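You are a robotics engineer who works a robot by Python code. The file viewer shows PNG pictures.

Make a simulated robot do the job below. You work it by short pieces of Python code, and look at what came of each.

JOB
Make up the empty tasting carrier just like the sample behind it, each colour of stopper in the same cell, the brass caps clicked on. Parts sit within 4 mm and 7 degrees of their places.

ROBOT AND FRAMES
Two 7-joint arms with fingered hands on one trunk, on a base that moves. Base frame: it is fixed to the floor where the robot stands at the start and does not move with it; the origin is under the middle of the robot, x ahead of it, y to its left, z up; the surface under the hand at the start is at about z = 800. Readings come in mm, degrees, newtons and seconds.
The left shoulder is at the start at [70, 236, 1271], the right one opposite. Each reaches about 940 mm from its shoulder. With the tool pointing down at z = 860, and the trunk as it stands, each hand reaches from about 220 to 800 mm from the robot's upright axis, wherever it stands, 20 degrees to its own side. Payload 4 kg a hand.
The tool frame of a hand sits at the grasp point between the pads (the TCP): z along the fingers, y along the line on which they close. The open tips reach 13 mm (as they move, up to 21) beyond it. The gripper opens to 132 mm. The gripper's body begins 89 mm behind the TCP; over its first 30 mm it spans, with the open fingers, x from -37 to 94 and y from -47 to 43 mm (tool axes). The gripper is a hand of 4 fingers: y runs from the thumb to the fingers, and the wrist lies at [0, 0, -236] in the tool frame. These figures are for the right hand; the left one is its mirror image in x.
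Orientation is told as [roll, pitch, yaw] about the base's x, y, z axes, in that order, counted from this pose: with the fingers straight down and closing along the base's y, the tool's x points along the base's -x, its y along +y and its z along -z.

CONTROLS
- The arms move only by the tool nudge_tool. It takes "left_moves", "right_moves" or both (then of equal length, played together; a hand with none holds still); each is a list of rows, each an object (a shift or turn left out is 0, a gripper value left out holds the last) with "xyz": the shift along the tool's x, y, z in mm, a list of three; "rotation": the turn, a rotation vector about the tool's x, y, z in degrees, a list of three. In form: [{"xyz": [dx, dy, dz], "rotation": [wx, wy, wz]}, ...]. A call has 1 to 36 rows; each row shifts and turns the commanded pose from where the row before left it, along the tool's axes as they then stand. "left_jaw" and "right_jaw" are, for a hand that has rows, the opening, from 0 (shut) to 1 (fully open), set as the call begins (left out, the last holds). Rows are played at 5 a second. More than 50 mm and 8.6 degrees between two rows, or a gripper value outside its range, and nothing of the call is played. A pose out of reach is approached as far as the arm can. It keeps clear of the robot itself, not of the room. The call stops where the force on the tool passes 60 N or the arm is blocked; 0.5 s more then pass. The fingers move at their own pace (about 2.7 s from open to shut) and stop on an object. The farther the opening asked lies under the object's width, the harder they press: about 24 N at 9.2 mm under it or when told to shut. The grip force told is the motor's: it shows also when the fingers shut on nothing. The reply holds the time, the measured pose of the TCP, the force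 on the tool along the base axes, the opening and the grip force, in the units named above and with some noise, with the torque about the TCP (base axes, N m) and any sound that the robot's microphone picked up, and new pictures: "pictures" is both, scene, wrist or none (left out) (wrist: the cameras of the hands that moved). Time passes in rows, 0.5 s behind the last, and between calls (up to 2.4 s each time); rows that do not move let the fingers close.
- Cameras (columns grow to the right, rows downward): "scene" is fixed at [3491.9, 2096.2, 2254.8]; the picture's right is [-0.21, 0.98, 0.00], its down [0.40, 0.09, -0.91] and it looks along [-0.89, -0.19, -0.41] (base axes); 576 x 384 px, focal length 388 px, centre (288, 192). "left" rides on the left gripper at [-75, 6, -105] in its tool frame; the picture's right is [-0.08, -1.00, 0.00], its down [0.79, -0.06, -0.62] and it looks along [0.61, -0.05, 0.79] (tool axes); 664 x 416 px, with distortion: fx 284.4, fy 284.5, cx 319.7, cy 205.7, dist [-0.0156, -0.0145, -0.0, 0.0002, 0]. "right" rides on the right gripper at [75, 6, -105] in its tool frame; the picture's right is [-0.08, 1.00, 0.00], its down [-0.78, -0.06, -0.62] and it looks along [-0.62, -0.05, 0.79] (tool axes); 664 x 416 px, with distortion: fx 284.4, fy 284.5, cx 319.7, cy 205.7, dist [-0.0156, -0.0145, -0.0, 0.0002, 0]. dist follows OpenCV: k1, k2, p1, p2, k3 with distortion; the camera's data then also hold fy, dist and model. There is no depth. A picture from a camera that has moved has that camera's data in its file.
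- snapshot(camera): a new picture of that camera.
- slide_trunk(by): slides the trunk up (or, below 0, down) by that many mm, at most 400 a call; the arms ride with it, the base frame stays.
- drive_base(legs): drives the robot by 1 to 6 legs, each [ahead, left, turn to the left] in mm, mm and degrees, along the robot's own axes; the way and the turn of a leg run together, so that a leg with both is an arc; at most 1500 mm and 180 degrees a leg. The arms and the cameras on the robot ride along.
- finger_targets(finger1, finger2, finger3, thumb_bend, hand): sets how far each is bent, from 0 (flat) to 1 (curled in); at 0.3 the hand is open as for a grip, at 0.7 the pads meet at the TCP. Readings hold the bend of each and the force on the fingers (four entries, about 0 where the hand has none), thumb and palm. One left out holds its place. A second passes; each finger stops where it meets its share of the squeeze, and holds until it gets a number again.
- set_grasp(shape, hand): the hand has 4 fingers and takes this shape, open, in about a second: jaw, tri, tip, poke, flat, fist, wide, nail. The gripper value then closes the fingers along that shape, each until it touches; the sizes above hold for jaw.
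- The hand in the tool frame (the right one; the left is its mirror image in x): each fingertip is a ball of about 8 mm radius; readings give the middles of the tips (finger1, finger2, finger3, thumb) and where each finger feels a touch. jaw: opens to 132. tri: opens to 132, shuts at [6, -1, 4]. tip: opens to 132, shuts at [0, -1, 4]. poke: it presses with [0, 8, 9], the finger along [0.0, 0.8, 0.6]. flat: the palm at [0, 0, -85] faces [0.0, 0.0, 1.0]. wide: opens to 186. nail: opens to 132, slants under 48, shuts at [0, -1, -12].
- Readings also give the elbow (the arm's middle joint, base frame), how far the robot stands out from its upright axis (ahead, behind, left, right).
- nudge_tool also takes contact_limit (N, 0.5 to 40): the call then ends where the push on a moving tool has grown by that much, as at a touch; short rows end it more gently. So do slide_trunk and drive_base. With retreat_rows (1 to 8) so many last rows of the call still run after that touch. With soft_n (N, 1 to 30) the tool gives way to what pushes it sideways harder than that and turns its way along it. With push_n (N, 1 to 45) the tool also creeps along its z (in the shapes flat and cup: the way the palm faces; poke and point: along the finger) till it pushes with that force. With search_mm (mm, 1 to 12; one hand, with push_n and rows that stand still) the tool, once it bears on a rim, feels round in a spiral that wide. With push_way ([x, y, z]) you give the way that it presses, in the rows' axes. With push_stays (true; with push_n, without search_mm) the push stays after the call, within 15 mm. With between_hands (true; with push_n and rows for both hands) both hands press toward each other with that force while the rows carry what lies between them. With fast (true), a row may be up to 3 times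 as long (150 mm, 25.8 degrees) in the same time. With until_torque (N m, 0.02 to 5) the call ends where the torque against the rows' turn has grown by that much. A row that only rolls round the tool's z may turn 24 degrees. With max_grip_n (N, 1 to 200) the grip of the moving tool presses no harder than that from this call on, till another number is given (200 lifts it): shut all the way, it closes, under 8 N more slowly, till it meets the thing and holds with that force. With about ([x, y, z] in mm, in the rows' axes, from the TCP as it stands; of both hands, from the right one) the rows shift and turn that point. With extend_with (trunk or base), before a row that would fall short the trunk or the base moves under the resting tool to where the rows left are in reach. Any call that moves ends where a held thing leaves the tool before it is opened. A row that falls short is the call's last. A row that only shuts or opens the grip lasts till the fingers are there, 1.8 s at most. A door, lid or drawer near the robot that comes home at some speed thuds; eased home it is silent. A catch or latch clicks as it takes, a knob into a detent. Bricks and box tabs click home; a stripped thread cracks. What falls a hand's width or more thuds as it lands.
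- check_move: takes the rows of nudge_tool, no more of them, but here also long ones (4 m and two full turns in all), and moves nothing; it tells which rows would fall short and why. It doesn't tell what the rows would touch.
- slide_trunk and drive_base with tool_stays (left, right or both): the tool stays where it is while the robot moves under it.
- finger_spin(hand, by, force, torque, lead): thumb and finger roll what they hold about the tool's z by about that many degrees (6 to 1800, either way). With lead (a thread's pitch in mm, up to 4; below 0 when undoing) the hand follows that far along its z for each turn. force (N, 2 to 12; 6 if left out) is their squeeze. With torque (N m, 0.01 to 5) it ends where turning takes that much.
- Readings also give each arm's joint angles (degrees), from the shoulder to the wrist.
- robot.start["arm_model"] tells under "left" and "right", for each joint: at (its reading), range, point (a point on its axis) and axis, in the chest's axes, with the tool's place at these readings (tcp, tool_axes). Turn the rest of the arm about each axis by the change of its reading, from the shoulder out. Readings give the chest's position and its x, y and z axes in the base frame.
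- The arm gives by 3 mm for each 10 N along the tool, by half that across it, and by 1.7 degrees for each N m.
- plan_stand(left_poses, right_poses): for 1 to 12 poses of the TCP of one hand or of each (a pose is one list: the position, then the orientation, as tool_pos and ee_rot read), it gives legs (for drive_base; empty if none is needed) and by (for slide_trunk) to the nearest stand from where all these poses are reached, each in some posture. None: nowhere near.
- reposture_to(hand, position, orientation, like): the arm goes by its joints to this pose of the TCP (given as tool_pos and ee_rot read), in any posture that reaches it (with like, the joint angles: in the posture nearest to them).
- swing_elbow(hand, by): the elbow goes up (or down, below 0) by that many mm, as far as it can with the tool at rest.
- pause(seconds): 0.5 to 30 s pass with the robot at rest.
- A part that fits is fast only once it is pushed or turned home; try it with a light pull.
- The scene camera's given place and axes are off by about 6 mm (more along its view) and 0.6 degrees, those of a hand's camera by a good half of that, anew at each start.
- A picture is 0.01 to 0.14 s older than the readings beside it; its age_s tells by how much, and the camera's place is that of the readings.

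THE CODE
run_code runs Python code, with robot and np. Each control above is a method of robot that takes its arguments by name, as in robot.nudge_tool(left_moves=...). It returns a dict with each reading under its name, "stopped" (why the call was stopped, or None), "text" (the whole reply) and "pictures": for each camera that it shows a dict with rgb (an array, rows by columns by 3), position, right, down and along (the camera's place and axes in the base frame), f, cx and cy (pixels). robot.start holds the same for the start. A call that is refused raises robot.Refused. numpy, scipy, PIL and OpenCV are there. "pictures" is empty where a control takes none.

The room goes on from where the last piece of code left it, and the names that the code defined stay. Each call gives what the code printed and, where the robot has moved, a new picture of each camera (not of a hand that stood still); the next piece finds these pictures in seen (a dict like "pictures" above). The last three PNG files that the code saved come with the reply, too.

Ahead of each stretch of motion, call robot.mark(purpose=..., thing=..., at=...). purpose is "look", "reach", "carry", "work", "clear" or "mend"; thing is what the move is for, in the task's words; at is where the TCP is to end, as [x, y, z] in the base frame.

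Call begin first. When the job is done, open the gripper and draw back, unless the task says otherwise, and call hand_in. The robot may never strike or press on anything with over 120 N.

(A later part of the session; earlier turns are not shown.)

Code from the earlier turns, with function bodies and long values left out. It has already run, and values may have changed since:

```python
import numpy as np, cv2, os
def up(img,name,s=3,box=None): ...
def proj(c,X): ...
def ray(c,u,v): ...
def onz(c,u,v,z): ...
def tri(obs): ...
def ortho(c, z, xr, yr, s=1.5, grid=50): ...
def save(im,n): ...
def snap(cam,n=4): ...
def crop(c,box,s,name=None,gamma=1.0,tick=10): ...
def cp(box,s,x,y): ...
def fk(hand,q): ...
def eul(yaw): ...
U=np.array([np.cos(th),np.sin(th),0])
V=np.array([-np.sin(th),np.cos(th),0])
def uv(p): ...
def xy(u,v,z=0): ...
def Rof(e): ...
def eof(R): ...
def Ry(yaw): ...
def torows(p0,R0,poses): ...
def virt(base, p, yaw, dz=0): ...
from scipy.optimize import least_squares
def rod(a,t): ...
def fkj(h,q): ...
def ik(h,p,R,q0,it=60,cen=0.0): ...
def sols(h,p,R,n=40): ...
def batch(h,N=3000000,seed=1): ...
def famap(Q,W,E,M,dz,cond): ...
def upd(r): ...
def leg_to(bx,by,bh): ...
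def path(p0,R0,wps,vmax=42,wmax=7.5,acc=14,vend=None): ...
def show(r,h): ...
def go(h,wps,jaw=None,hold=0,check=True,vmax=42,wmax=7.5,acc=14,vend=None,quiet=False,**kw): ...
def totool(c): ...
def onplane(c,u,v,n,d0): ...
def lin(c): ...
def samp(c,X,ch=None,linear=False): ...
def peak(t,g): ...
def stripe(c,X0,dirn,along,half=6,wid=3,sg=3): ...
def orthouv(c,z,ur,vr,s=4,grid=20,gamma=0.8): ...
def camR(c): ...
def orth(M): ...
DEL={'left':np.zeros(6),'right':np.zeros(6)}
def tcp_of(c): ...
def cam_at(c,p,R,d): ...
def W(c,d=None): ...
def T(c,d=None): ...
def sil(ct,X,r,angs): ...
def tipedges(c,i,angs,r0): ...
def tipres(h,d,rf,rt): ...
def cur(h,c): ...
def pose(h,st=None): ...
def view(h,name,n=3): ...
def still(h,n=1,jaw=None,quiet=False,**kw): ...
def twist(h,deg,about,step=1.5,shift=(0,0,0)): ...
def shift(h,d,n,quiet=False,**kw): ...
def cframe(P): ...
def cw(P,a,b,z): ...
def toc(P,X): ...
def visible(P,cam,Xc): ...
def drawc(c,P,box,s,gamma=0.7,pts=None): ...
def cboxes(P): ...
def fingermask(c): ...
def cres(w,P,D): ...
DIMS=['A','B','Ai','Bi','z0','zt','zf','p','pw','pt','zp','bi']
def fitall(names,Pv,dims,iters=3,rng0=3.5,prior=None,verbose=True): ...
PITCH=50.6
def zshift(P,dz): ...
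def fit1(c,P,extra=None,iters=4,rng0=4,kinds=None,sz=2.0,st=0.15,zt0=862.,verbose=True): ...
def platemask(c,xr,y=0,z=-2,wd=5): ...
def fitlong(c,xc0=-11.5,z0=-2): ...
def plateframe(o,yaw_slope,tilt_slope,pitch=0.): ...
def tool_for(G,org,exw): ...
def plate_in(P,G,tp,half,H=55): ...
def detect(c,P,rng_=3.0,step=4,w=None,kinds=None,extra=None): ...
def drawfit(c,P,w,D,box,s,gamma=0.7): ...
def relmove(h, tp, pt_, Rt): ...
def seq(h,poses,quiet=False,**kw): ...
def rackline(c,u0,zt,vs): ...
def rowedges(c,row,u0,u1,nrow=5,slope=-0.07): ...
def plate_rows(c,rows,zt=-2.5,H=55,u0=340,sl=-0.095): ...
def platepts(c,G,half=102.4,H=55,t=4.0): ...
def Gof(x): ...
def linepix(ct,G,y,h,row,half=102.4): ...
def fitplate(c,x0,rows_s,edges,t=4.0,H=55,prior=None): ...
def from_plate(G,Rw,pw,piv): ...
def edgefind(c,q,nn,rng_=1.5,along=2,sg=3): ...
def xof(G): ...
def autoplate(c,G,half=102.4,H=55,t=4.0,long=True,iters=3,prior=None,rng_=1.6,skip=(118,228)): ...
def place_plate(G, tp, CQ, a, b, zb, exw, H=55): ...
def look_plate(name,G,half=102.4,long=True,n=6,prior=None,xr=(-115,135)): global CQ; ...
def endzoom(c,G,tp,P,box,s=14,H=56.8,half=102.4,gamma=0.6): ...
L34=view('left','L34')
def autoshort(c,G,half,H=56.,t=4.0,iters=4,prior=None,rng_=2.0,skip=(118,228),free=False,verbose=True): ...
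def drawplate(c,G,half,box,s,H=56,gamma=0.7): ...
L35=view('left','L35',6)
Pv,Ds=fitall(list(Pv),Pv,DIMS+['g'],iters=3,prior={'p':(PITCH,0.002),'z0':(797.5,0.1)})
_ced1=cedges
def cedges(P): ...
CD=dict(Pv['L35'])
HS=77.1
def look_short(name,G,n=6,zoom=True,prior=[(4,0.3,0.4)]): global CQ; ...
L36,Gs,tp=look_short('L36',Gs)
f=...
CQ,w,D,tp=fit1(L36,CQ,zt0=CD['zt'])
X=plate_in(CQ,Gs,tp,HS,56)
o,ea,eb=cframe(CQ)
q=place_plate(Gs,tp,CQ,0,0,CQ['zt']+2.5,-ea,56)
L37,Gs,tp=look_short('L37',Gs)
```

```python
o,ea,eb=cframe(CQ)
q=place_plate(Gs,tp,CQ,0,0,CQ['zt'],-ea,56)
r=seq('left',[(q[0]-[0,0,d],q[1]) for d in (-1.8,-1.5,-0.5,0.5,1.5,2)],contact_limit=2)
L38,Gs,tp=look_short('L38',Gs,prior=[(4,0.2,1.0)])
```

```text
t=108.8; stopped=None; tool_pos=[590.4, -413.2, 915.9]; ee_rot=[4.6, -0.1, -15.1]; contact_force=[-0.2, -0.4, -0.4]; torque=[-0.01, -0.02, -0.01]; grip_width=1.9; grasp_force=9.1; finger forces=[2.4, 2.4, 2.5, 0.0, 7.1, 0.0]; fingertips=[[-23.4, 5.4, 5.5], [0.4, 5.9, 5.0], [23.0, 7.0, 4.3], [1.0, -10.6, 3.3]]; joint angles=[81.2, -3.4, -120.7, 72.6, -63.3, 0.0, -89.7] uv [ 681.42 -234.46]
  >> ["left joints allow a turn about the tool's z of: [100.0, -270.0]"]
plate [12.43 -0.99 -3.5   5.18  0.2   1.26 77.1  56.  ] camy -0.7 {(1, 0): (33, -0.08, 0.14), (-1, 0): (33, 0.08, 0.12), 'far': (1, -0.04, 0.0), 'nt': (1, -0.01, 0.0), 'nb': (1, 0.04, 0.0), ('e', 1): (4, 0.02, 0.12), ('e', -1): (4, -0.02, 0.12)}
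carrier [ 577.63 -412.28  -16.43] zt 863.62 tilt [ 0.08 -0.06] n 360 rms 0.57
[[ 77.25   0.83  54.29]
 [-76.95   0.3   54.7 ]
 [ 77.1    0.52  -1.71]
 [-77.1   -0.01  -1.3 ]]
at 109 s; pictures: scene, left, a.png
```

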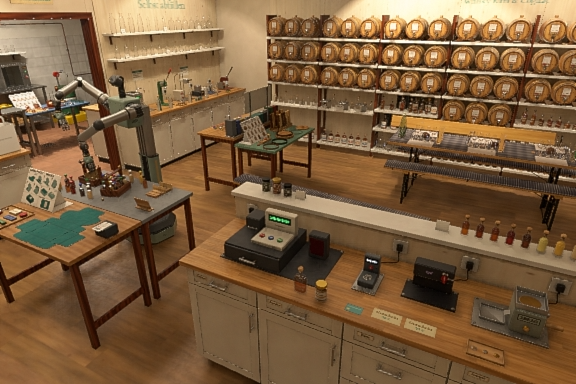

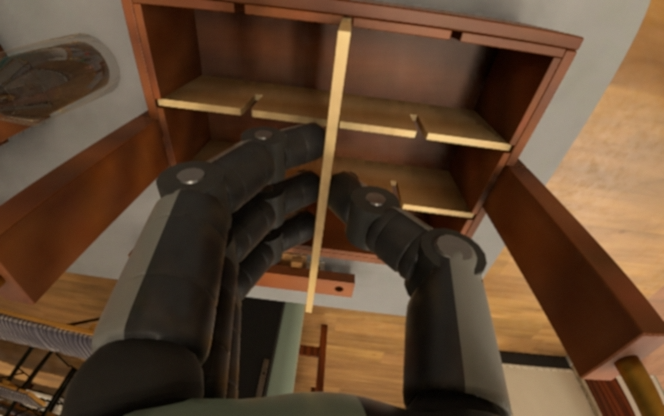

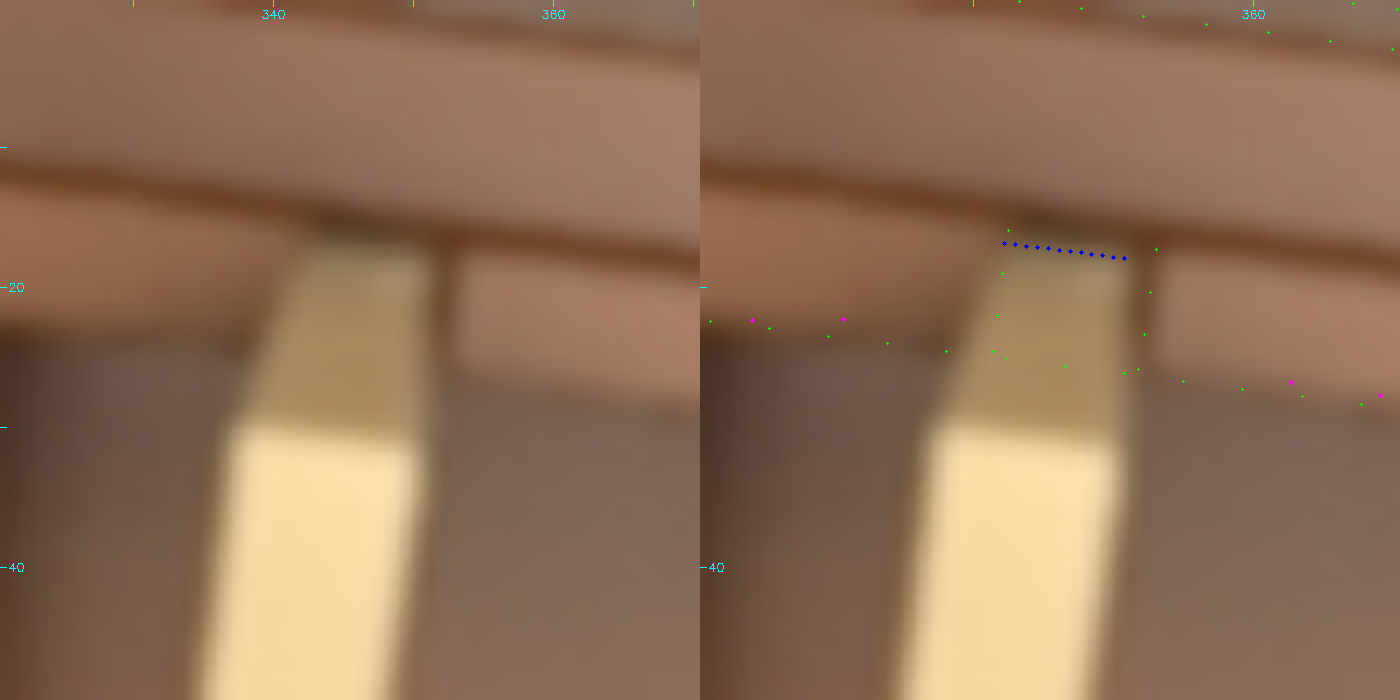

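```python
o,ea,eb=cframe(CQ); g0=xof(Gs)
q=place_plate(Gs,tp,CQ,0,0,CQ['zt'],-ea,56)
r=seq('left',[(q[0]-[0,0,d],q[1]) for d in (1.6,2.5,3.5,5,6.5)],contact_limit=2)
L39,Gs,tp=look_short('L39',Gs,n=4,prior=[(4,0.2,1.0)])
ok=abs(xof(Gs)[4]-g0[4])<0.7 and not r['stopped']; print(ok)
if ok:
    q=place_plate(Gs,tp,CQ,0,0,CQ['zt'],-ea,56)
    r=seq('left',[(q[0]-[0,0,d],q[1]) for d in (9,13,18,22,25,27,29,31,33,36)],contact_limit=2.2)
    L40,Gs,tp=look_short('L40',Gs,n=4,prior=[(4,0.2,1.0)])
    print(toc(CQ,L40['tips']@tp[1].T+tp[0]))
```

```text
t=110.0; stopped=None; tool_pos=[591.3, -414.7, 909.9]; ee_rot=[5.5, -0.1, -15.0]; contact_force=[0.3, 0.6, -0.5]; torque=[-0.01, -0.01, 0.03]; grip_width=1.9; grasp_force=8.8; finger forces=[2.5, 2.4, 2.4, 0.1, 7.2, 0.0]; fingertips=[[-23.4, 5.4, 5.5], [0.4, 5.9, 5.0], [23.0, 7.0, 4.3], [1.0, -10.6, 3.3]]; joint angles=[80.5, -4.5, -121.2, 70.9, -63.6, 0.2, -89.9] uv [ 682.7  -235.65]
  >> ["left joints allow a turn about the tool's z of: [100.0, -280.0]"]
plate [12.49 -0.99 -3.2   5.25  0.37  1.27 77.1  56.  ] camy -0.85 {(1, 0): (33, -0.13, 0.14), (-1, 0): (33, 0.13, 0.12), 'far': (1, -0.05, 0.0), 'nt': (1, -0.02, 0.0), 'nb': (1, 0.03, 0.0), ('e', 1): (4, -0.11, 0.16), ('e', -1): (4, 0.11, 0.06)}
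carrier [ 577.76 -412.32  -16.44] zt 863.79 tilt [ 0.12 -0.12] n 368 rms 0.59
[[ 77.27   0.06  48.78]
 [-76.93  -0.5   49.3 ]
 [ 77.08   0.4   -7.22]
 [-77.11  -0.17  -6.7 ]]
True
t=112.4; stopped=None; tool_pos=[592.2, -414.3, 881.7]; ee_rot=[5.3, -0.3, -15.5]; contact_force=[-0.8, 0.3, 0.2]; torque=[-0.02, -0.03, -0.04]; grip_width=0.2; grasp_force=9.0; finger forces=[2.3, 2.4, 2.3, 0.1, 7.1, 0.0]; fingertips=[[-23.3, 5.5, 6.2], [0.4, 5.9, 5.0], [23.0, 7.0, 4.3], [1.0, -10.6, 3.3]]; joint angles=[77.4, -5.8, -123.3, 66.8, -60.8, -0.4, -92.3] uv [ 683.46 -235.02]
  >> ["left joints allow a turn about the tool's z of: [90.0, -290.0]"]
plate [12.49 -1.29 -2.11  5.89  1.53  1.   77.1  56.  ] camy -3.71 {(1, 0): (32, -0.32, 0.11), (-1, 0): (33, 0.3, 0.13), (-1, 1): (23, 0.0, 0.23), 'far': (1, -0.14, 0.0), 'nt': (1, -0.03, 0.0), 'nb': (1, 0.11, 0.0), ('e', 1): (2, 0.37, 0.04), ('e', -1): (4, -1.15, 0.16)}
carrier [ 577.08 -412.98  -16.46] zt 864.19 tilt [ 0.01 -0.03] n 360 rms 0.59
[[ 77.06  -0.13  16.91]
 [-77.11  -0.07  20.13]
 [ 75.89  -0.76 -39.08]
 [-78.28  -0.7  -35.85]]
[[ 35.69   7.99 875.29]
 [ 11.98   7.9  876.36]
 [-10.64   8.57 877.02]
 [ 11.65  -8.7  876.54]]
at 112 s; pictures: scene, left, a.png
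```

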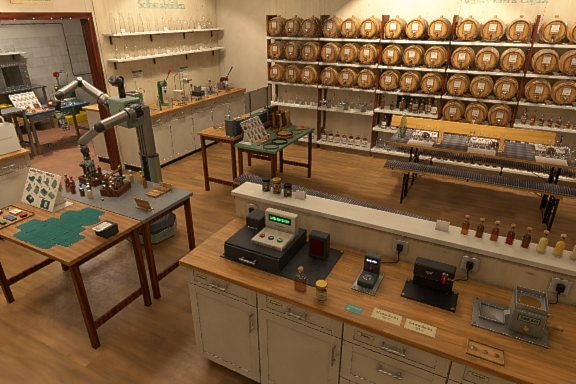

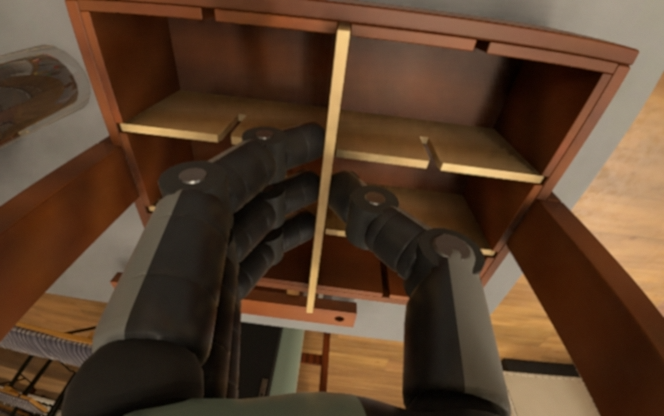

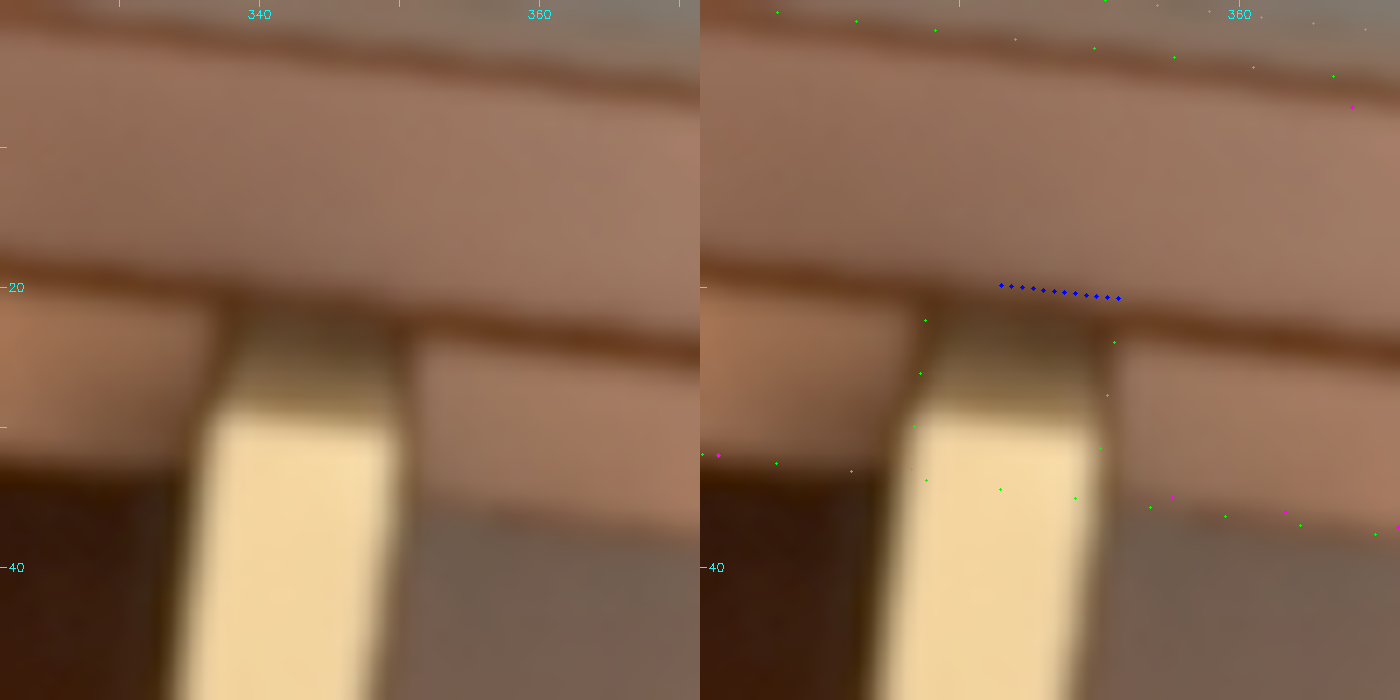

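```python
p,R=pose('left')
r=seq('left',[(p-[0,0,d]+0.4*ea,R) for d in (3,7,11,14,16.5,18.5,20,21.5,23,24.5)],contact_limit=3)
L41,Gs,tp=look_short('L41',Gs,n=3,prior=[(4,0.2,0.05)],zoom=False); print(r.get('left_touch'))
crop(L41,(60,0,660,400),2.5,'a.png',0.7,20)
```

```text
t=114.9; stopped=stopped in row 10 (left hand): the force on the tool changed by as much as was asked; the commanded pose now lies on the row's line, as far along as the tool got; tool_pos=[591.8, -414.7, 859.9]; ee_rot=[5.3, -0.3, -15.5]; contact_force=[0.0, 0.3, 0.8]; torque=[-0.02, -0.02, 0.01]; grip_width=0.0; grasp_force=9.2; finger forces=[2.5, 2.7, 2.4, 0.0, 7.5, 0.0]; fingertips=[[-23.3, 5.5, 6.2], [0.4, 5.9, 5.0], [23.0, 7.0, 4.3], [1.0, -10.6, 3.3]]; joint angles=[73.8, -6.4, -122.5, 62.1, -60.6, -1.9, -95.5] uv [ 683.18 -235.51]
  >> ["left joints allow a turn about the tool's z of: [90.0, -350.0]", "stopped in row 10 (left hand): the force on the tool changed by as much as was asked; the commanded pose now lies on the row's line, as far along as the tool got"]
plate [12.4  -1.07 -3.68 11.1   0.19  0.95 77.1  56.  ] camy -11.77 {(1, 0): (33, -0.33, 0.16), (-1, 0): (33, 0.31, 0.19), 'far': (1, -0.12, 0.0), 'nt': (1, -0.02, 0.0), ('e', 1): (1, -1.74, 0.0)}
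carrier [ 575.72 -415.21  -16.41] zt 861.54 tilt [-1.31  0.19] n 194 rms 0.7
[[ 80.62   0.86   1.06]
 [-73.57   1.07  -0.19]
 [ 81.06  -6.22 -54.49]
 [-73.13  -6.02 -55.74]]
[[-23.0, 0.0, 5.3], [-0.2, 0.2, 5.2], [22.9, -0.1, 4.2], [-0.1, -4.1, 3.3]]
at 115 s; pictures: scene, left, a.png
```

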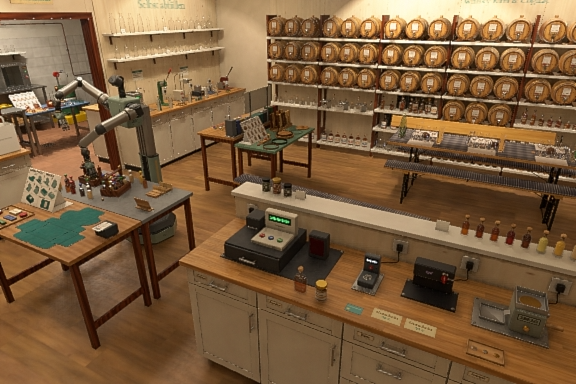

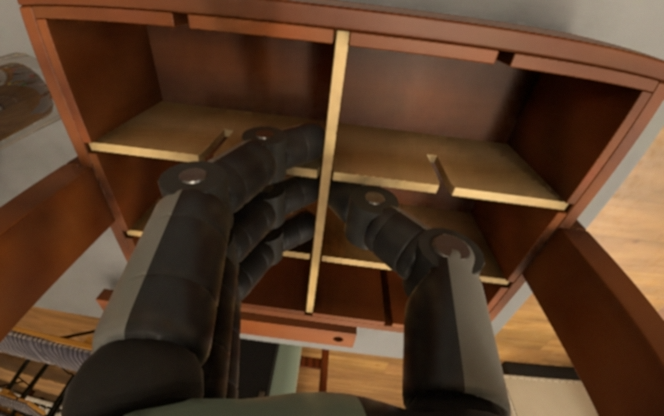

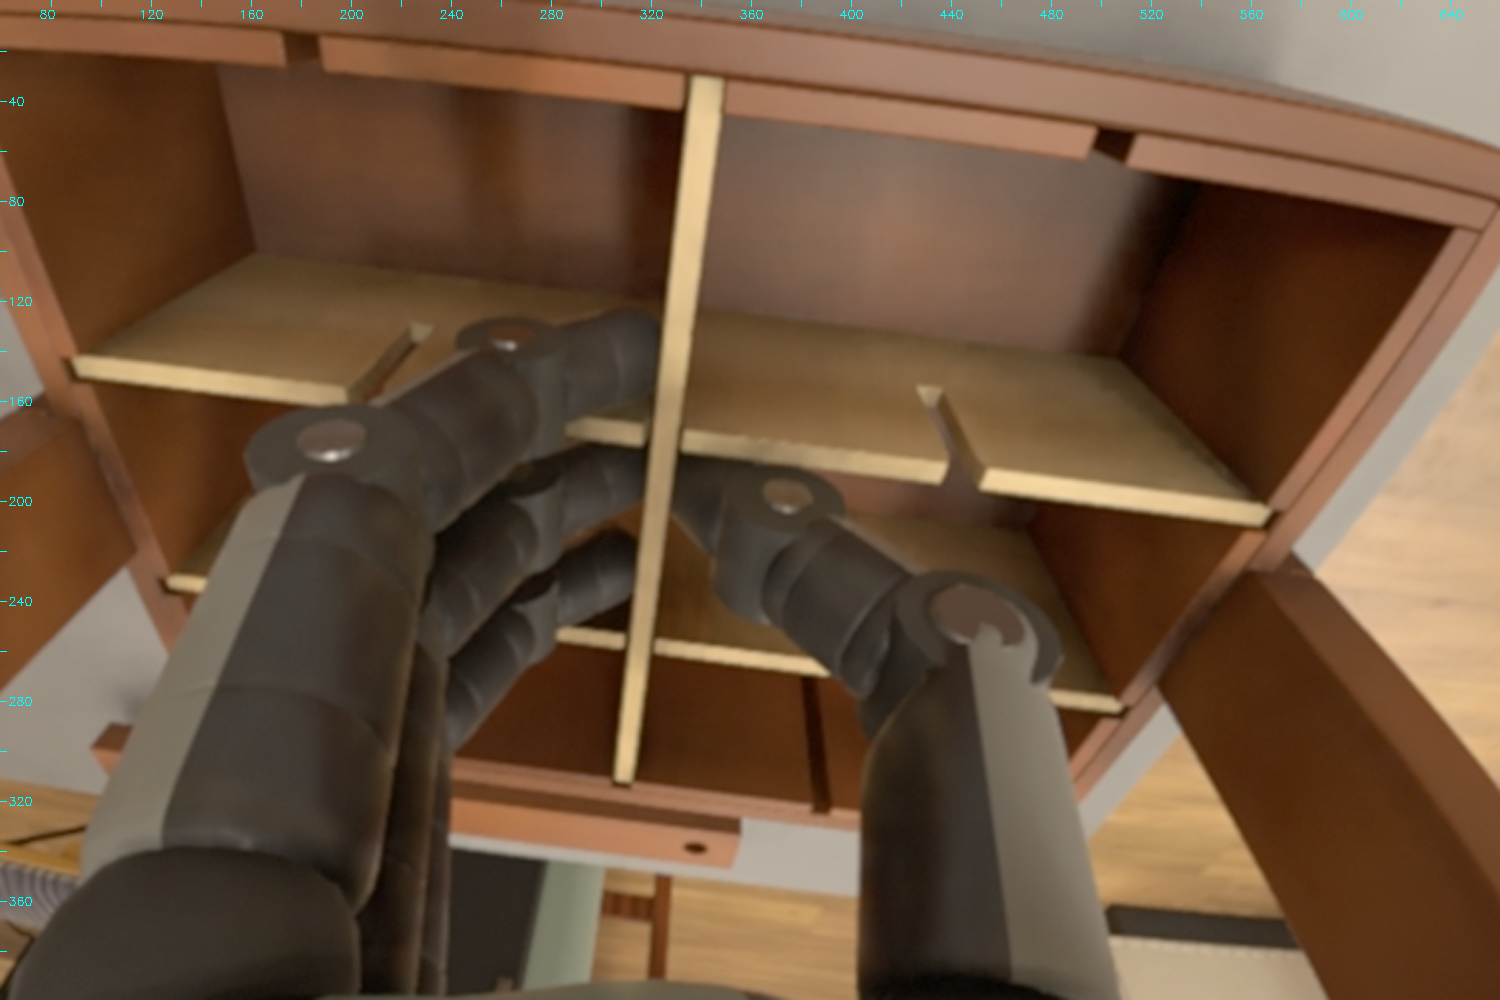

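```python
CQ=dict(CD);CQ.update(x=578.3,y=-413.0,yaw=-16.45)
p,R=pose('left')
robot.mark(purpose='clear',thing='first short divider',at=[float(x) for x in p+[0,0,40]])
r=still('left',1,jaw=0.13)
robot.mark(purpose='reach',thing='second short divider',at=[float(x) for x in xy(556,497,858)])
r=go('left',[(p+[0,0,40],R),(p+[0,0,140],Ry(-14)),(xy(675,-130,1050),Ry(0)),(xy(650,200,1050),Ry(45)),(xy(580,440,985),Ry(70)),(xy(554,498,913),Ry(74.5))],vmax=47,acc=14)
L42=view('left','L42')
save(orthouv(W(L42),860.5,(450,620),(360,590),5),'a.png'); print(uv(pose('left')[0]),pose('left')[0],eof(pose('left')[1]))
def rackends(c,k,zt=860.5):
    w=W(c);out=[]
    for v,sg in((560.5,1),(406.5,-1)):
        a,b=stripe(w,xy(np.polyval(k,v),v,zt),V,U,7,0.8); out.append(v+(b if sg>0 else a))
    return out
k,n=rackline(L42,552.5,860.5,[555,545,535,525,515,505,495,470,455,442,430,420,412]);print(k,n,np.polyval(k,497),rackends(L42,k))
```

```text
t=116.2; stopped=None; tool_pos=[592.0, -414.3, 859.6]; ee_rot=[5.3, -0.3, -15.5]; contact_force=[0.2, -0.5, 0.0]; torque=[0.01, 0.03, -0.02]; grip_width=16.8; grasp_force=0.1; finger forces=[0.1, 0.0, 0.1, 0.1, 0.0, 0.1]; fingertips=[[-23.0, 17.1, 6.0], [-0.4, 15.8, 4.6], [23.3, 15.6, 4.6], [-0.2, -18.5, 4.0]]; joint angles=[73.7, -6.4, -122.6, 62.1, -60.6, -1.9, -95.5] uv [ 683.26 -235.07]
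  >> ["left joints allow a turn about the tool's z of: [90.0, -350.0]"]
t=121.4; stopped=None; tool_pos=[669.9, 328.5, 910.5]; ee_rot=[0.1, 0.5, 74.5]; contact_force=[0.0, 0.5, 0.2]; torque=[-0.05, 0.02, -0.01]; grip_width=16.8; grasp_force=0.0; finger forces=[0.0, 0.0, 0.1, 0.1, 0.1, 0.0]; fingertips=[[-23.0, 17.1, 6.0], [-0.4, 15.8, 4.6], [23.3, 15.6, 4.6], [-0.2, -18.5, 4.0]]; joint angles=[81.5, 97.1, -130.0, 83.2, -41.9, 6.6, -90.1] uv [553.4  500.42]
  >> ["left joints allow a turn about the tool's z of: [80.0, -260.0]"]
  rows 23 err [ 0.09  2.49 -2.5 ]
[552.56 498.17] [668.47 326.57 908.55] [ 0.07  0.5  74.57]
[ -0.01 555.87] 11 551.246810095282 [np.float64(559.9750940342004), np.float64(406.3370418871914)]
at 121 s; pictures: scene, left, a.png
```

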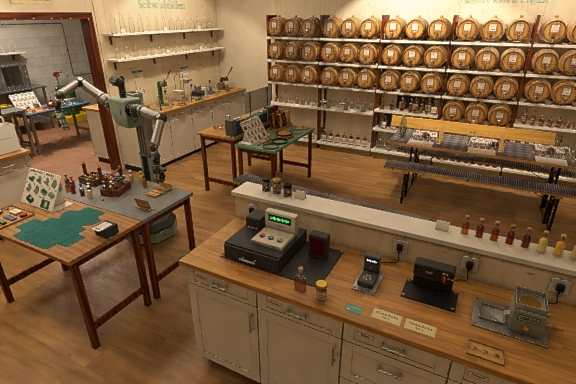

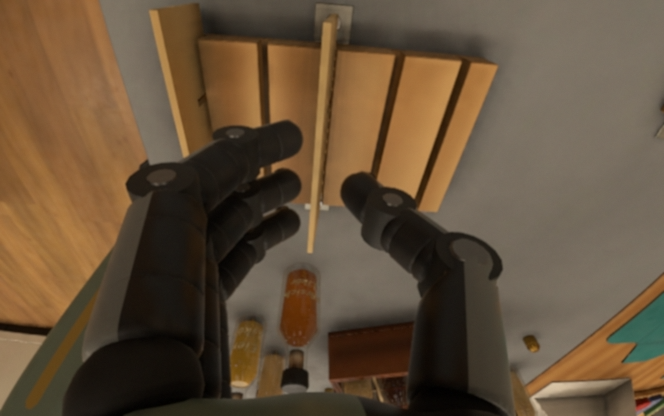

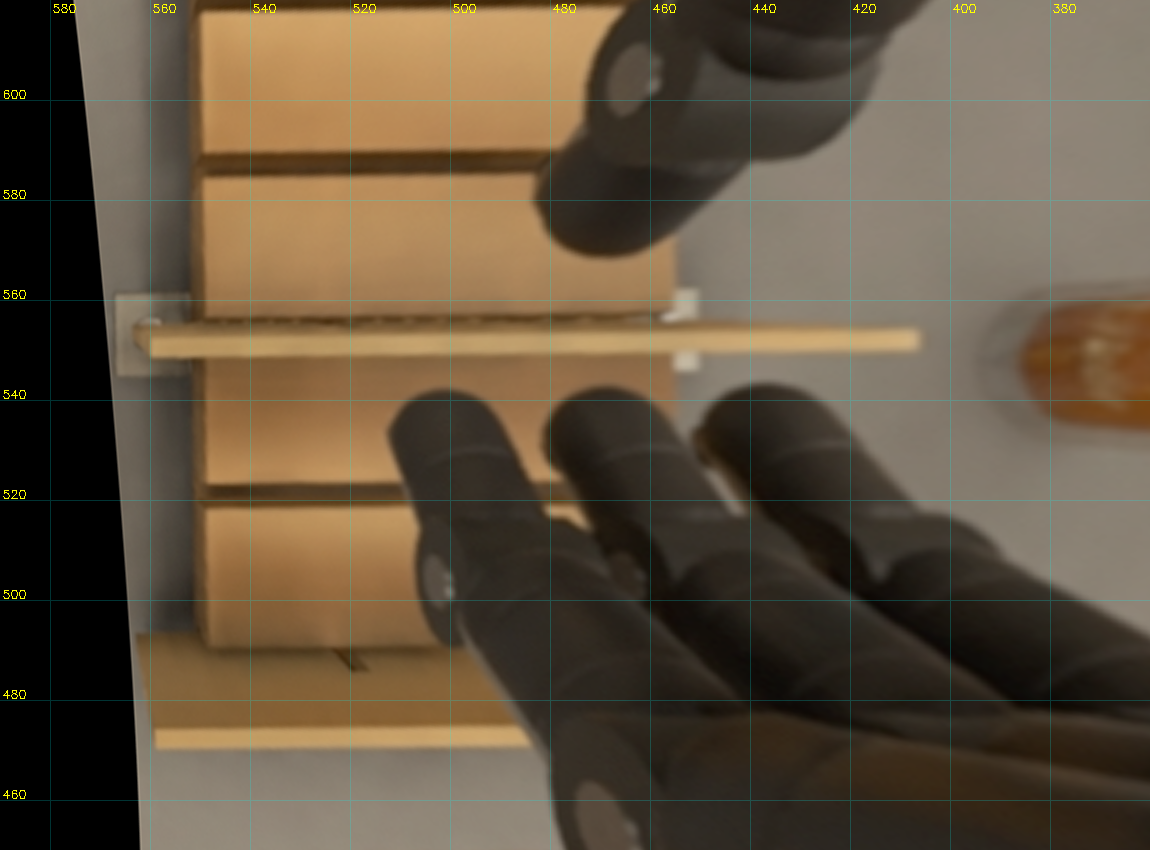

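```python
yw=74-np.degrees(np.arctan(k[0]))
r=go('left',[(xy(551.5,498.3,885),Ry(yw)),(xy(551.5,498.3,858),Ry(yw))],acc=8,vmax=20,contact_limit=5)
assert not r['stopped']
r=still('left',2,jaw=0.012,max_grip_n=9); print(r.get('left_touch'))
ff=r['left_finger forces']; assert 4<ff[4]<14 and sum(ff[:3])>4
L43=view('left','L43',2)
robot.mark(purpose='carry',thing='second short divider',at=[float(x) for x in cw(CQ,13.4,50.6,860)])
p,R=pose('left'); tg=cw(CQ,13.4,48,CQ['zt']+28+53); Rt=Rof([5,0,-15.3])
r=go('left',[(p+[0,0,30],R),(p+[0,0,85],R),(xy(600,400,1010),Ry(60)),(xy(660,200,1075),Ry(35)),(xy(680,-110,1075),Rof([3,0,-10])),(tg+[0,0,95],Rt),(tg,Rt)],vmax=46,acc=12)
Gs=Gof([13,-1,-3.6,5,0.2,1])
L44=view('left','L44',5); Gs=autoshort(L44,Gs,HS,rng_=3,prior=[(4,0.2,0.3)])
L44,Gs,tp=look_short('L44',Gs,n=5)
save(np.hstack([drawplate(L44,Gs,77.1,(310,0,370,80),10),drawplate(L44,Gs,77.1,(290,240,350,320),10)]),'b.png')
save(drawfit(L44,CQ,*fit1(L44,CQ,zt0=CD['zt'])[1:3],(100,0,664,340),2.7),'c.png')
```

```text
t=124.4; stopped=None; tool_pos=[668.1, 326.4, 859.4]; ee_rot=[-0.1, -0.2, 74.5]; contact_force=[-0.4, 0.2, 0.4]; torque=[0.0, 0.0, 0.0]; grip_width=16.8; grasp_force=0.1; finger forces=[0.0, 0.0, 0.0, 0.0, 0.0, 0.1]; fingertips=[[-23.0, 17.1, 6.0], [-0.4, 15.8, 4.6], [23.3, 15.6, 4.6], [-0.2, -18.5, 4.0]]; joint angles=[74.2, 88.0, -137.6, 78.4, -26.7, 9.5, -81.9] uv [552.25 497.91]
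  >> ["left joints allow a turn about the tool's z of: [90.0, -250.0]"]
  rows 5 err [ 0.61 -0.58  1.4 ]
t=125.8; stopped=None; tool_pos=[668.2, 326.6, 859.3]; ee_rot=[-0.1, -0.2, 74.5]; contact_force=[0.5, -0.1, 0.0]; torque=[0.0, -0.01, 0.03]; grip_width=1.0; grasp_force=9.4; finger forces=[2.9, 2.5, 2.2, 0.0, 7.7, 0.0]; fingertips=[[-23.0, 7.0, 5.0], [0.3, 6.7, 5.1], [22.1, 6.5, 5.1], [0.0, -10.7, 3.2]]; joint angles=[74.2, 88.0, -137.6, 78.4, -26.7, 9.6, -81.9] uv [552.29 498.13]
  >> ["left joints allow a turn about the tool's z of: [90.0, -250.0]"]
[[-23.3, 0.1, 4.7], [0.1, 1.9, 4.9], [23.2, 0.9, 4.3], [0.0, -1.8, 3.8]]
t=131.7; stopped=None; tool_pos=[604.9, -370.1, 944.9]; ee_rot=[4.6, 0.1, -15.2]; contact_force=[0.1, 0.0, 0.1]; torque=[0.03, 0.04, 0.02]; grip_width=0.3; grasp_force=9.1; finger forces=[2.6, 2.3, 2.4, 0.0, 7.5, 0.1]; fingertips=[[-22.5, 6.8, 5.3], [0.3, 6.7, 5.1], [22.1, 6.5, 5.1], [0.0, -9.8, 3.9]]; joint angles=[87.4, 4.2, -122.4, 85.6, -61.9, -0.1, -86.3] uv [ 683.48 -189.03]
  >> ["left joints allow a turn about the tool's z of: [100.0, -270.0]"]
  rows 24 err [0.16 0.66 1.  ]
plate [13.18 -0.56 -2.94  5.39  0.01  1.87 77.1  56.  ] camy -0.6 {(1, 0): (33, -0.11, 0.23), (-1, 0): (33, 0.06, 0.14), 'far': (1, -0.03, 0.0), 'nt': (1, 0.01, 0.0), ('e', 1): (4, -0.01, 0.15), ('e', -1): (4, -0.02, 0.05)}
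plate [13.17 -0.55 -2.96  5.39 -0.01  1.87 77.1  56.  ] camy -0.59 {(1, 0): (33, -0.11, 0.23), (-1, 0): (33, 0.06, 0.14), 'far': (1, -0.03, 0.0), 'nt': (1, 0.0, 0.0), ('e', 1): (4, -0.03, 0.13), ('e', -1): (4, -0.01, 0.05)}
carrier [ 578.2  -412.35  -16.4 ] zt 863.4 tilt [-0.12 -0.03] n 389 rms 0.57
[[ 77.62  46.01  83.29]
 [-76.57  47.8   83.46]
 [ 77.55  45.3   27.29]
 [-76.64  47.09  27.47]]
carrier [ 578.2  -412.35  -16.4 ] zt 863.4 tilt [-0.12 -0.03] n 389 rms 0.57
at 132 s; pictures: scene, left, a.png, b.png, c.png
```

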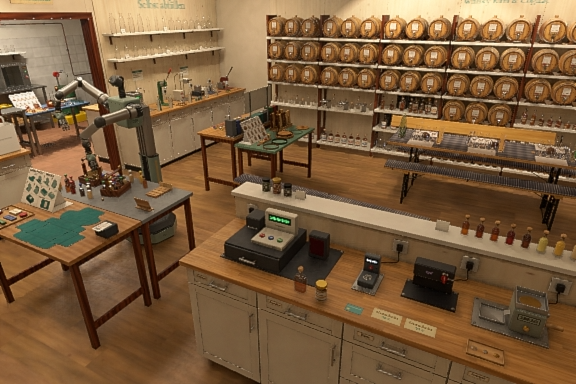

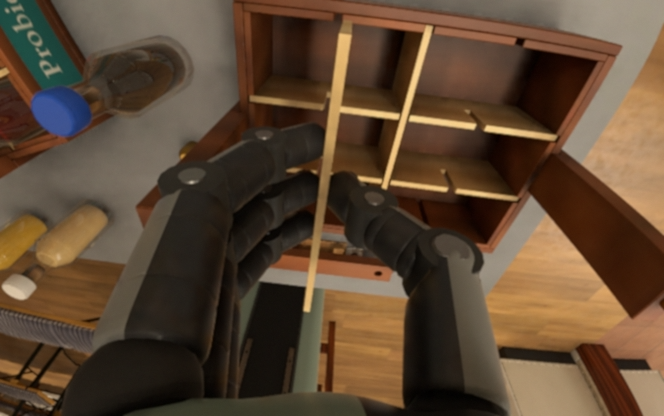

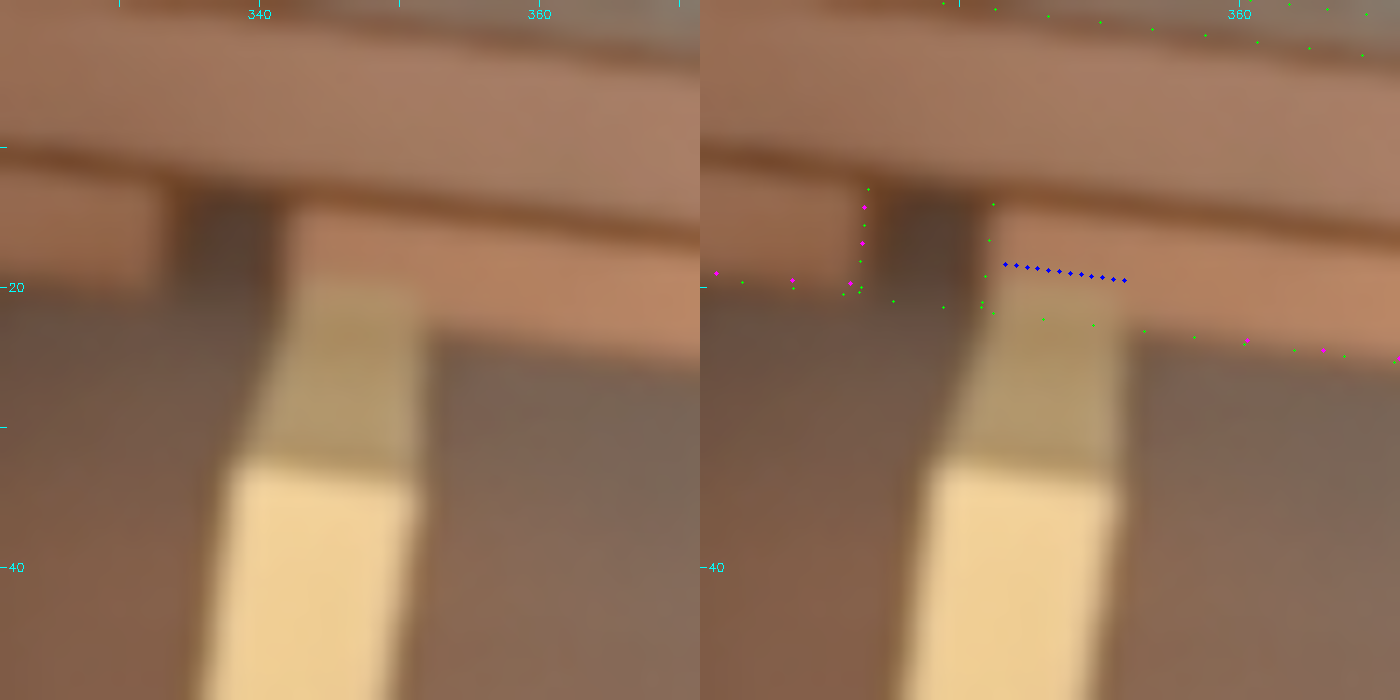

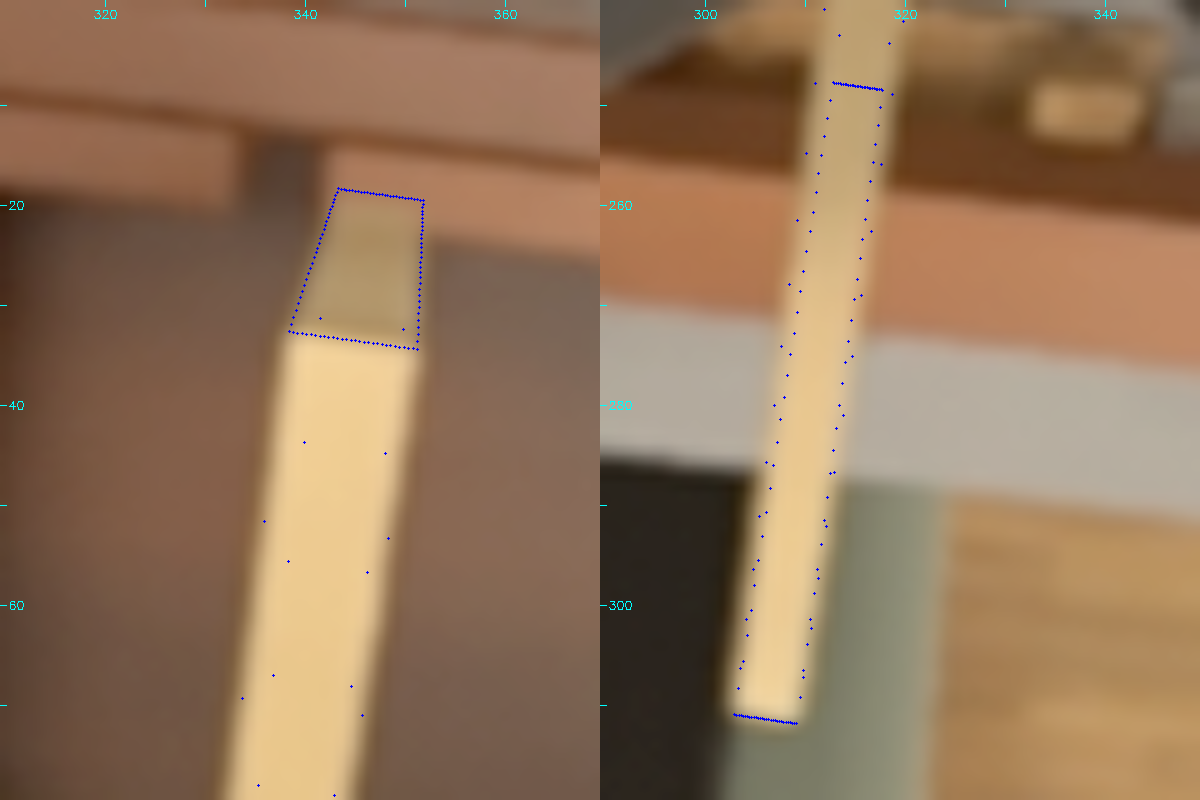

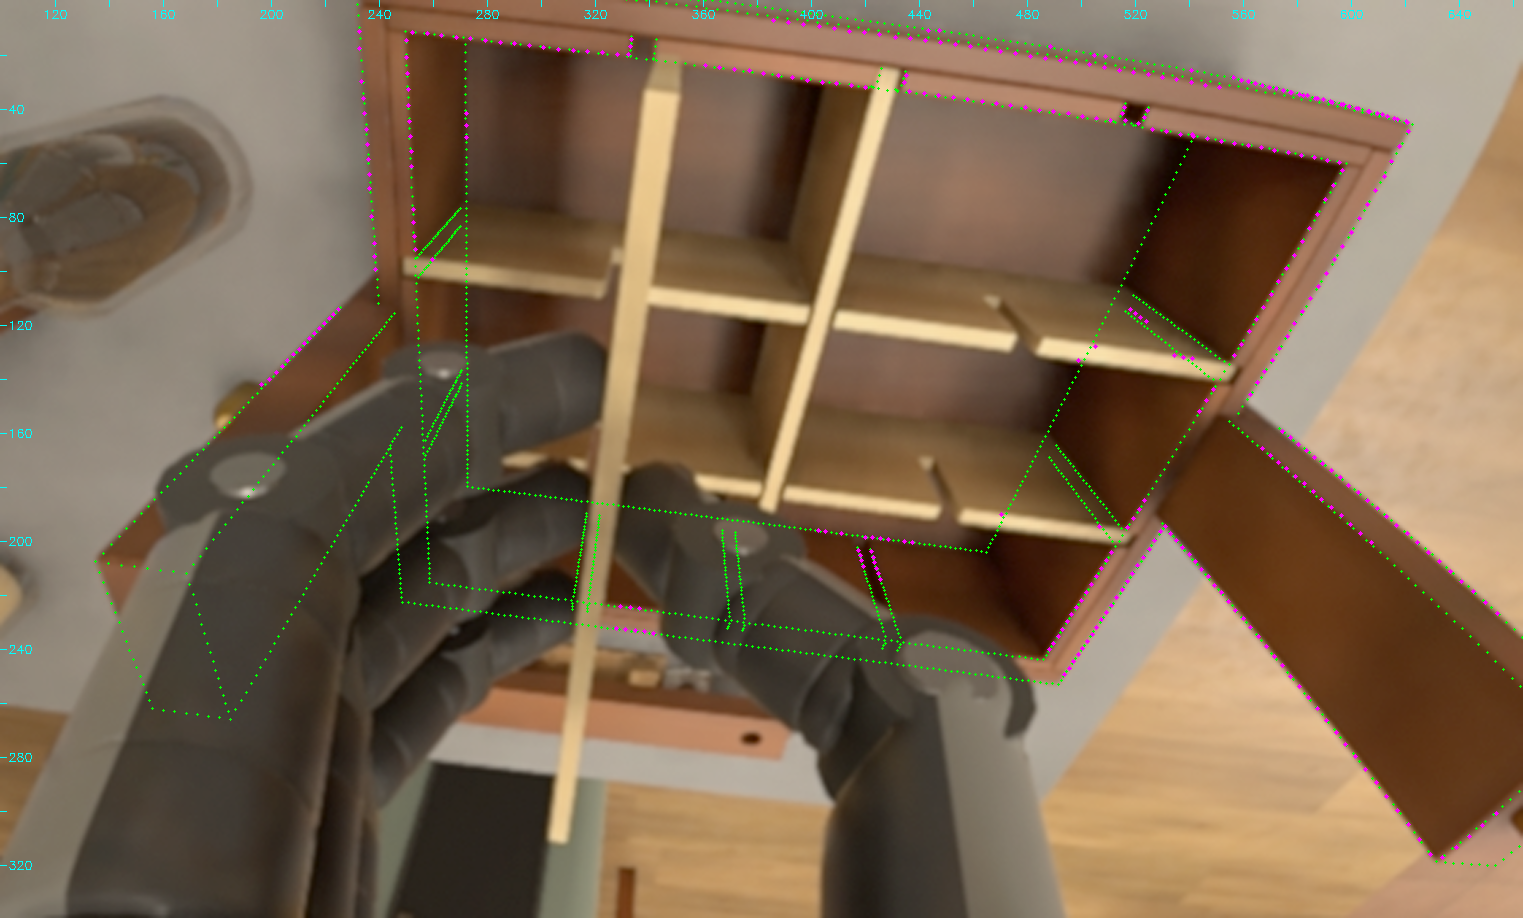

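```python
o,ea,eb=cframe(CQ)
q=place_plate(Gs,tp,CQ,0,PITCH,CQ['zt']+3.5,-ea,56)
r=go('left',[(q[0]+[0,0,8],q[1]),q],acc=5,vmax=10,wmax=3,hold=1,contact_limit=3)
L45,Gs,tp=look_short('L45',Gs)
```

```text
t=133.2; stopped=None; tool_pos=[605.8, -366.0, 920.3]; ee_rot=[5.5, 0.0, -14.7]; contact_force=[0.4, -0.9, 0.6]; torque=[-0.01, 0.01, 0.03]; grip_width=0.1; grasp_force=9.0; finger forces=[2.7, 3.2, 2.4, 0.1, 8.2, 0.0]; fingertips=[[-22.5, 6.8, 5.3], [0.3, 6.7, 5.1], [23.5, 7.9, 5.1], [0.0, -9.8, 3.9]]; joint angles=[84.8, 3.0, -123.9, 82.4, -60.8, -0.9, -87.1] uv [ 683.22 -184.84]
  >> ["left joints allow a turn about the tool's z of: [100.0, -270.0]"]
  rows 5 err [0.42 0.03 0.18]
plate [13.33 -0.05 -2.37  5.99 -0.27  2.02 77.1  56.  ] camy -1.96 {(1, 0): (33, -0.11, 0.16), (-1, 0): (33, 0.1, 0.11), 'far': (1, -0.05, 0.0), 'nt': (1, 0.0, 0.0), 'nb': (1, 0.03, 0.0), ('e', 1): (4, 0.07, 0.03), ('e', -1): (4, -0.12, 0.17)}
carrier [ 578.45 -411.09  -16.47] zt 864.75 tilt [-0.01  0.02] n 357 rms 0.63
[[ 76.93  51.46  58.94]
 [-77.26  52.36  58.2 ]
 [ 77.19  50.98   2.94]
 [-77.    51.88   2.21]]
at 133 s; pictures: scene, left, a.png
```

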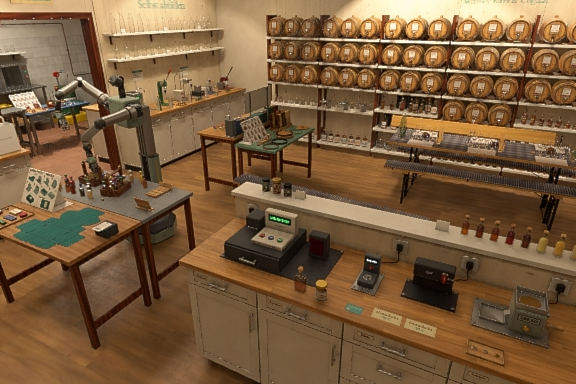

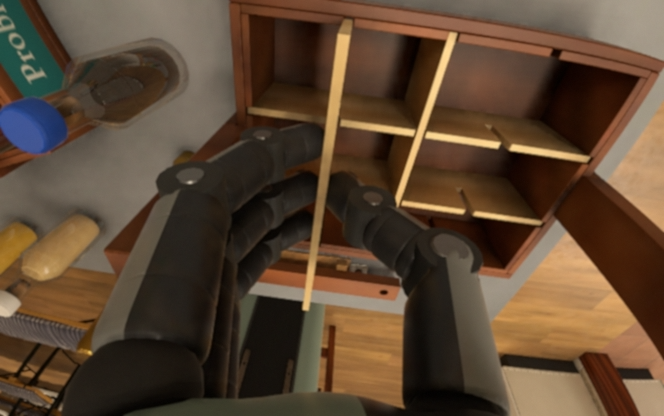

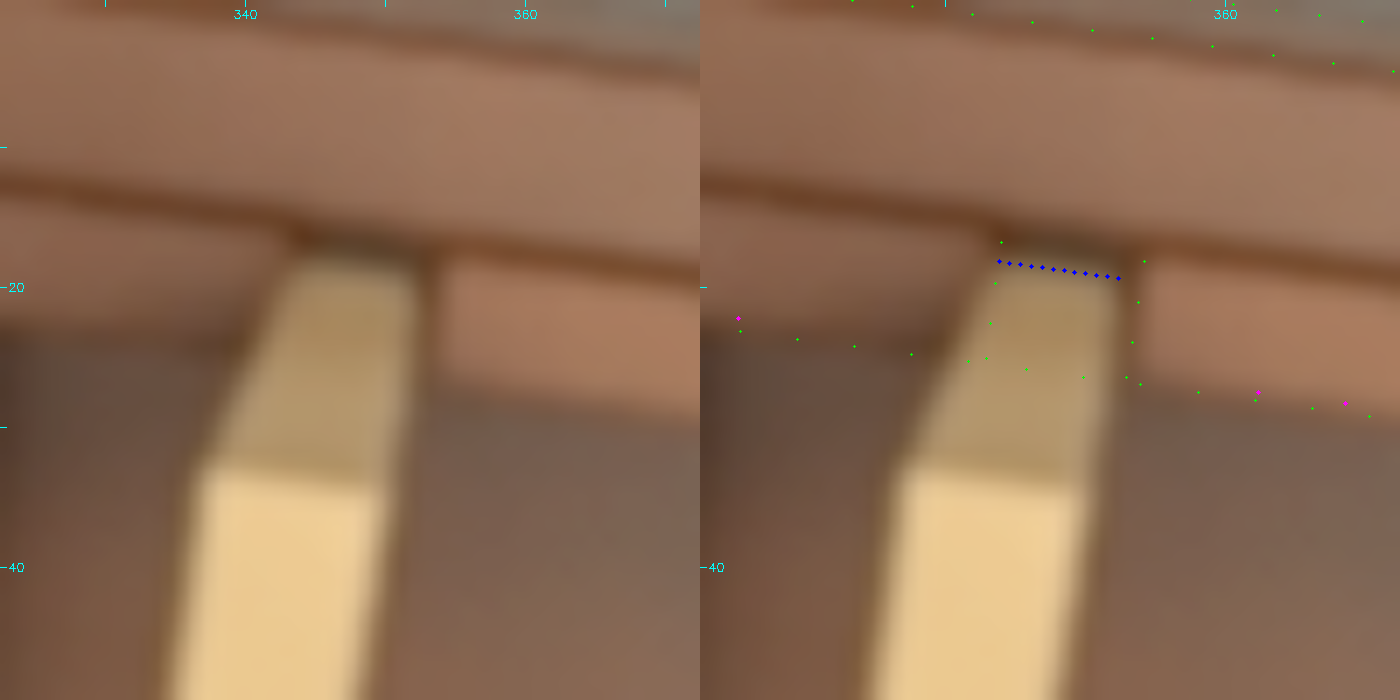

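```python
o,ea,eb=cframe(CQ); g0=xof(Gs)
q=place_plate(Gs,tp,CQ,0,PITCH,CQ['zt'],-ea,56)
r=seq('left',[(q[0]-[0,0,d],q[1]) for d in (-2.2,-1.7,-0.5,0.5,1.5,2.5)],contact_limit=2)
L46,Gs,tp=look_short('L46',Gs,prior=[(4,0.0,1.0)])
```

```text
t=134.8; stopped=None; tool_pos=[605.7, -368.9, 917.3]; ee_rot=[6.0, 0.2, -14.3]; contact_force=[-0.4, 0.6, -0.6]; torque=[0.01, 0.0, 0.0]; grip_width=0.1; grasp_force=8.9; finger forces=[2.7, 3.2, 2.3, 0.0, 8.2, 0.1]; fingertips=[[-22.5, 6.8, 5.3], [0.3, 6.7, 5.1], [23.5, 7.9, 5.1], [0.0, -9.8, 3.9]]; joint angles=[84.0, 2.2, -124.2, 80.7, -61.0, -0.3, -87.2] uv [ 683.92 -187.66]
  >> ["left joints allow a turn about the tool's z of: [100.0, -270.0]"]
plate [13.4  -0.03 -2.03  6.07 -0.15  2.11 77.1  56.  ] camy -2.03 {(1, 0): (33, -0.15, 0.14), (-1, 0): (33, 0.14, 0.12), 'far': (1, -0.07, 0.0), 'nt': (1, -0.02, 0.0), 'nb': (1, 0.08, 0.0), ('e', 1): (4, 0.12, 0.02), ('e', -1): (4, -0.18, 0.14)}
carrier [ 577.51 -412.49  -16.4 ] zt 863.78 tilt [-0.05 -0.02] n 344 rms 0.67
[[ 77.63  51.18  53.17]
 [-76.57  50.97  53.55]
 [ 77.49  51.09  -2.83]
 [-76.71  50.88  -2.45]]
at 135 s; pictures: scene, left, a.png
```

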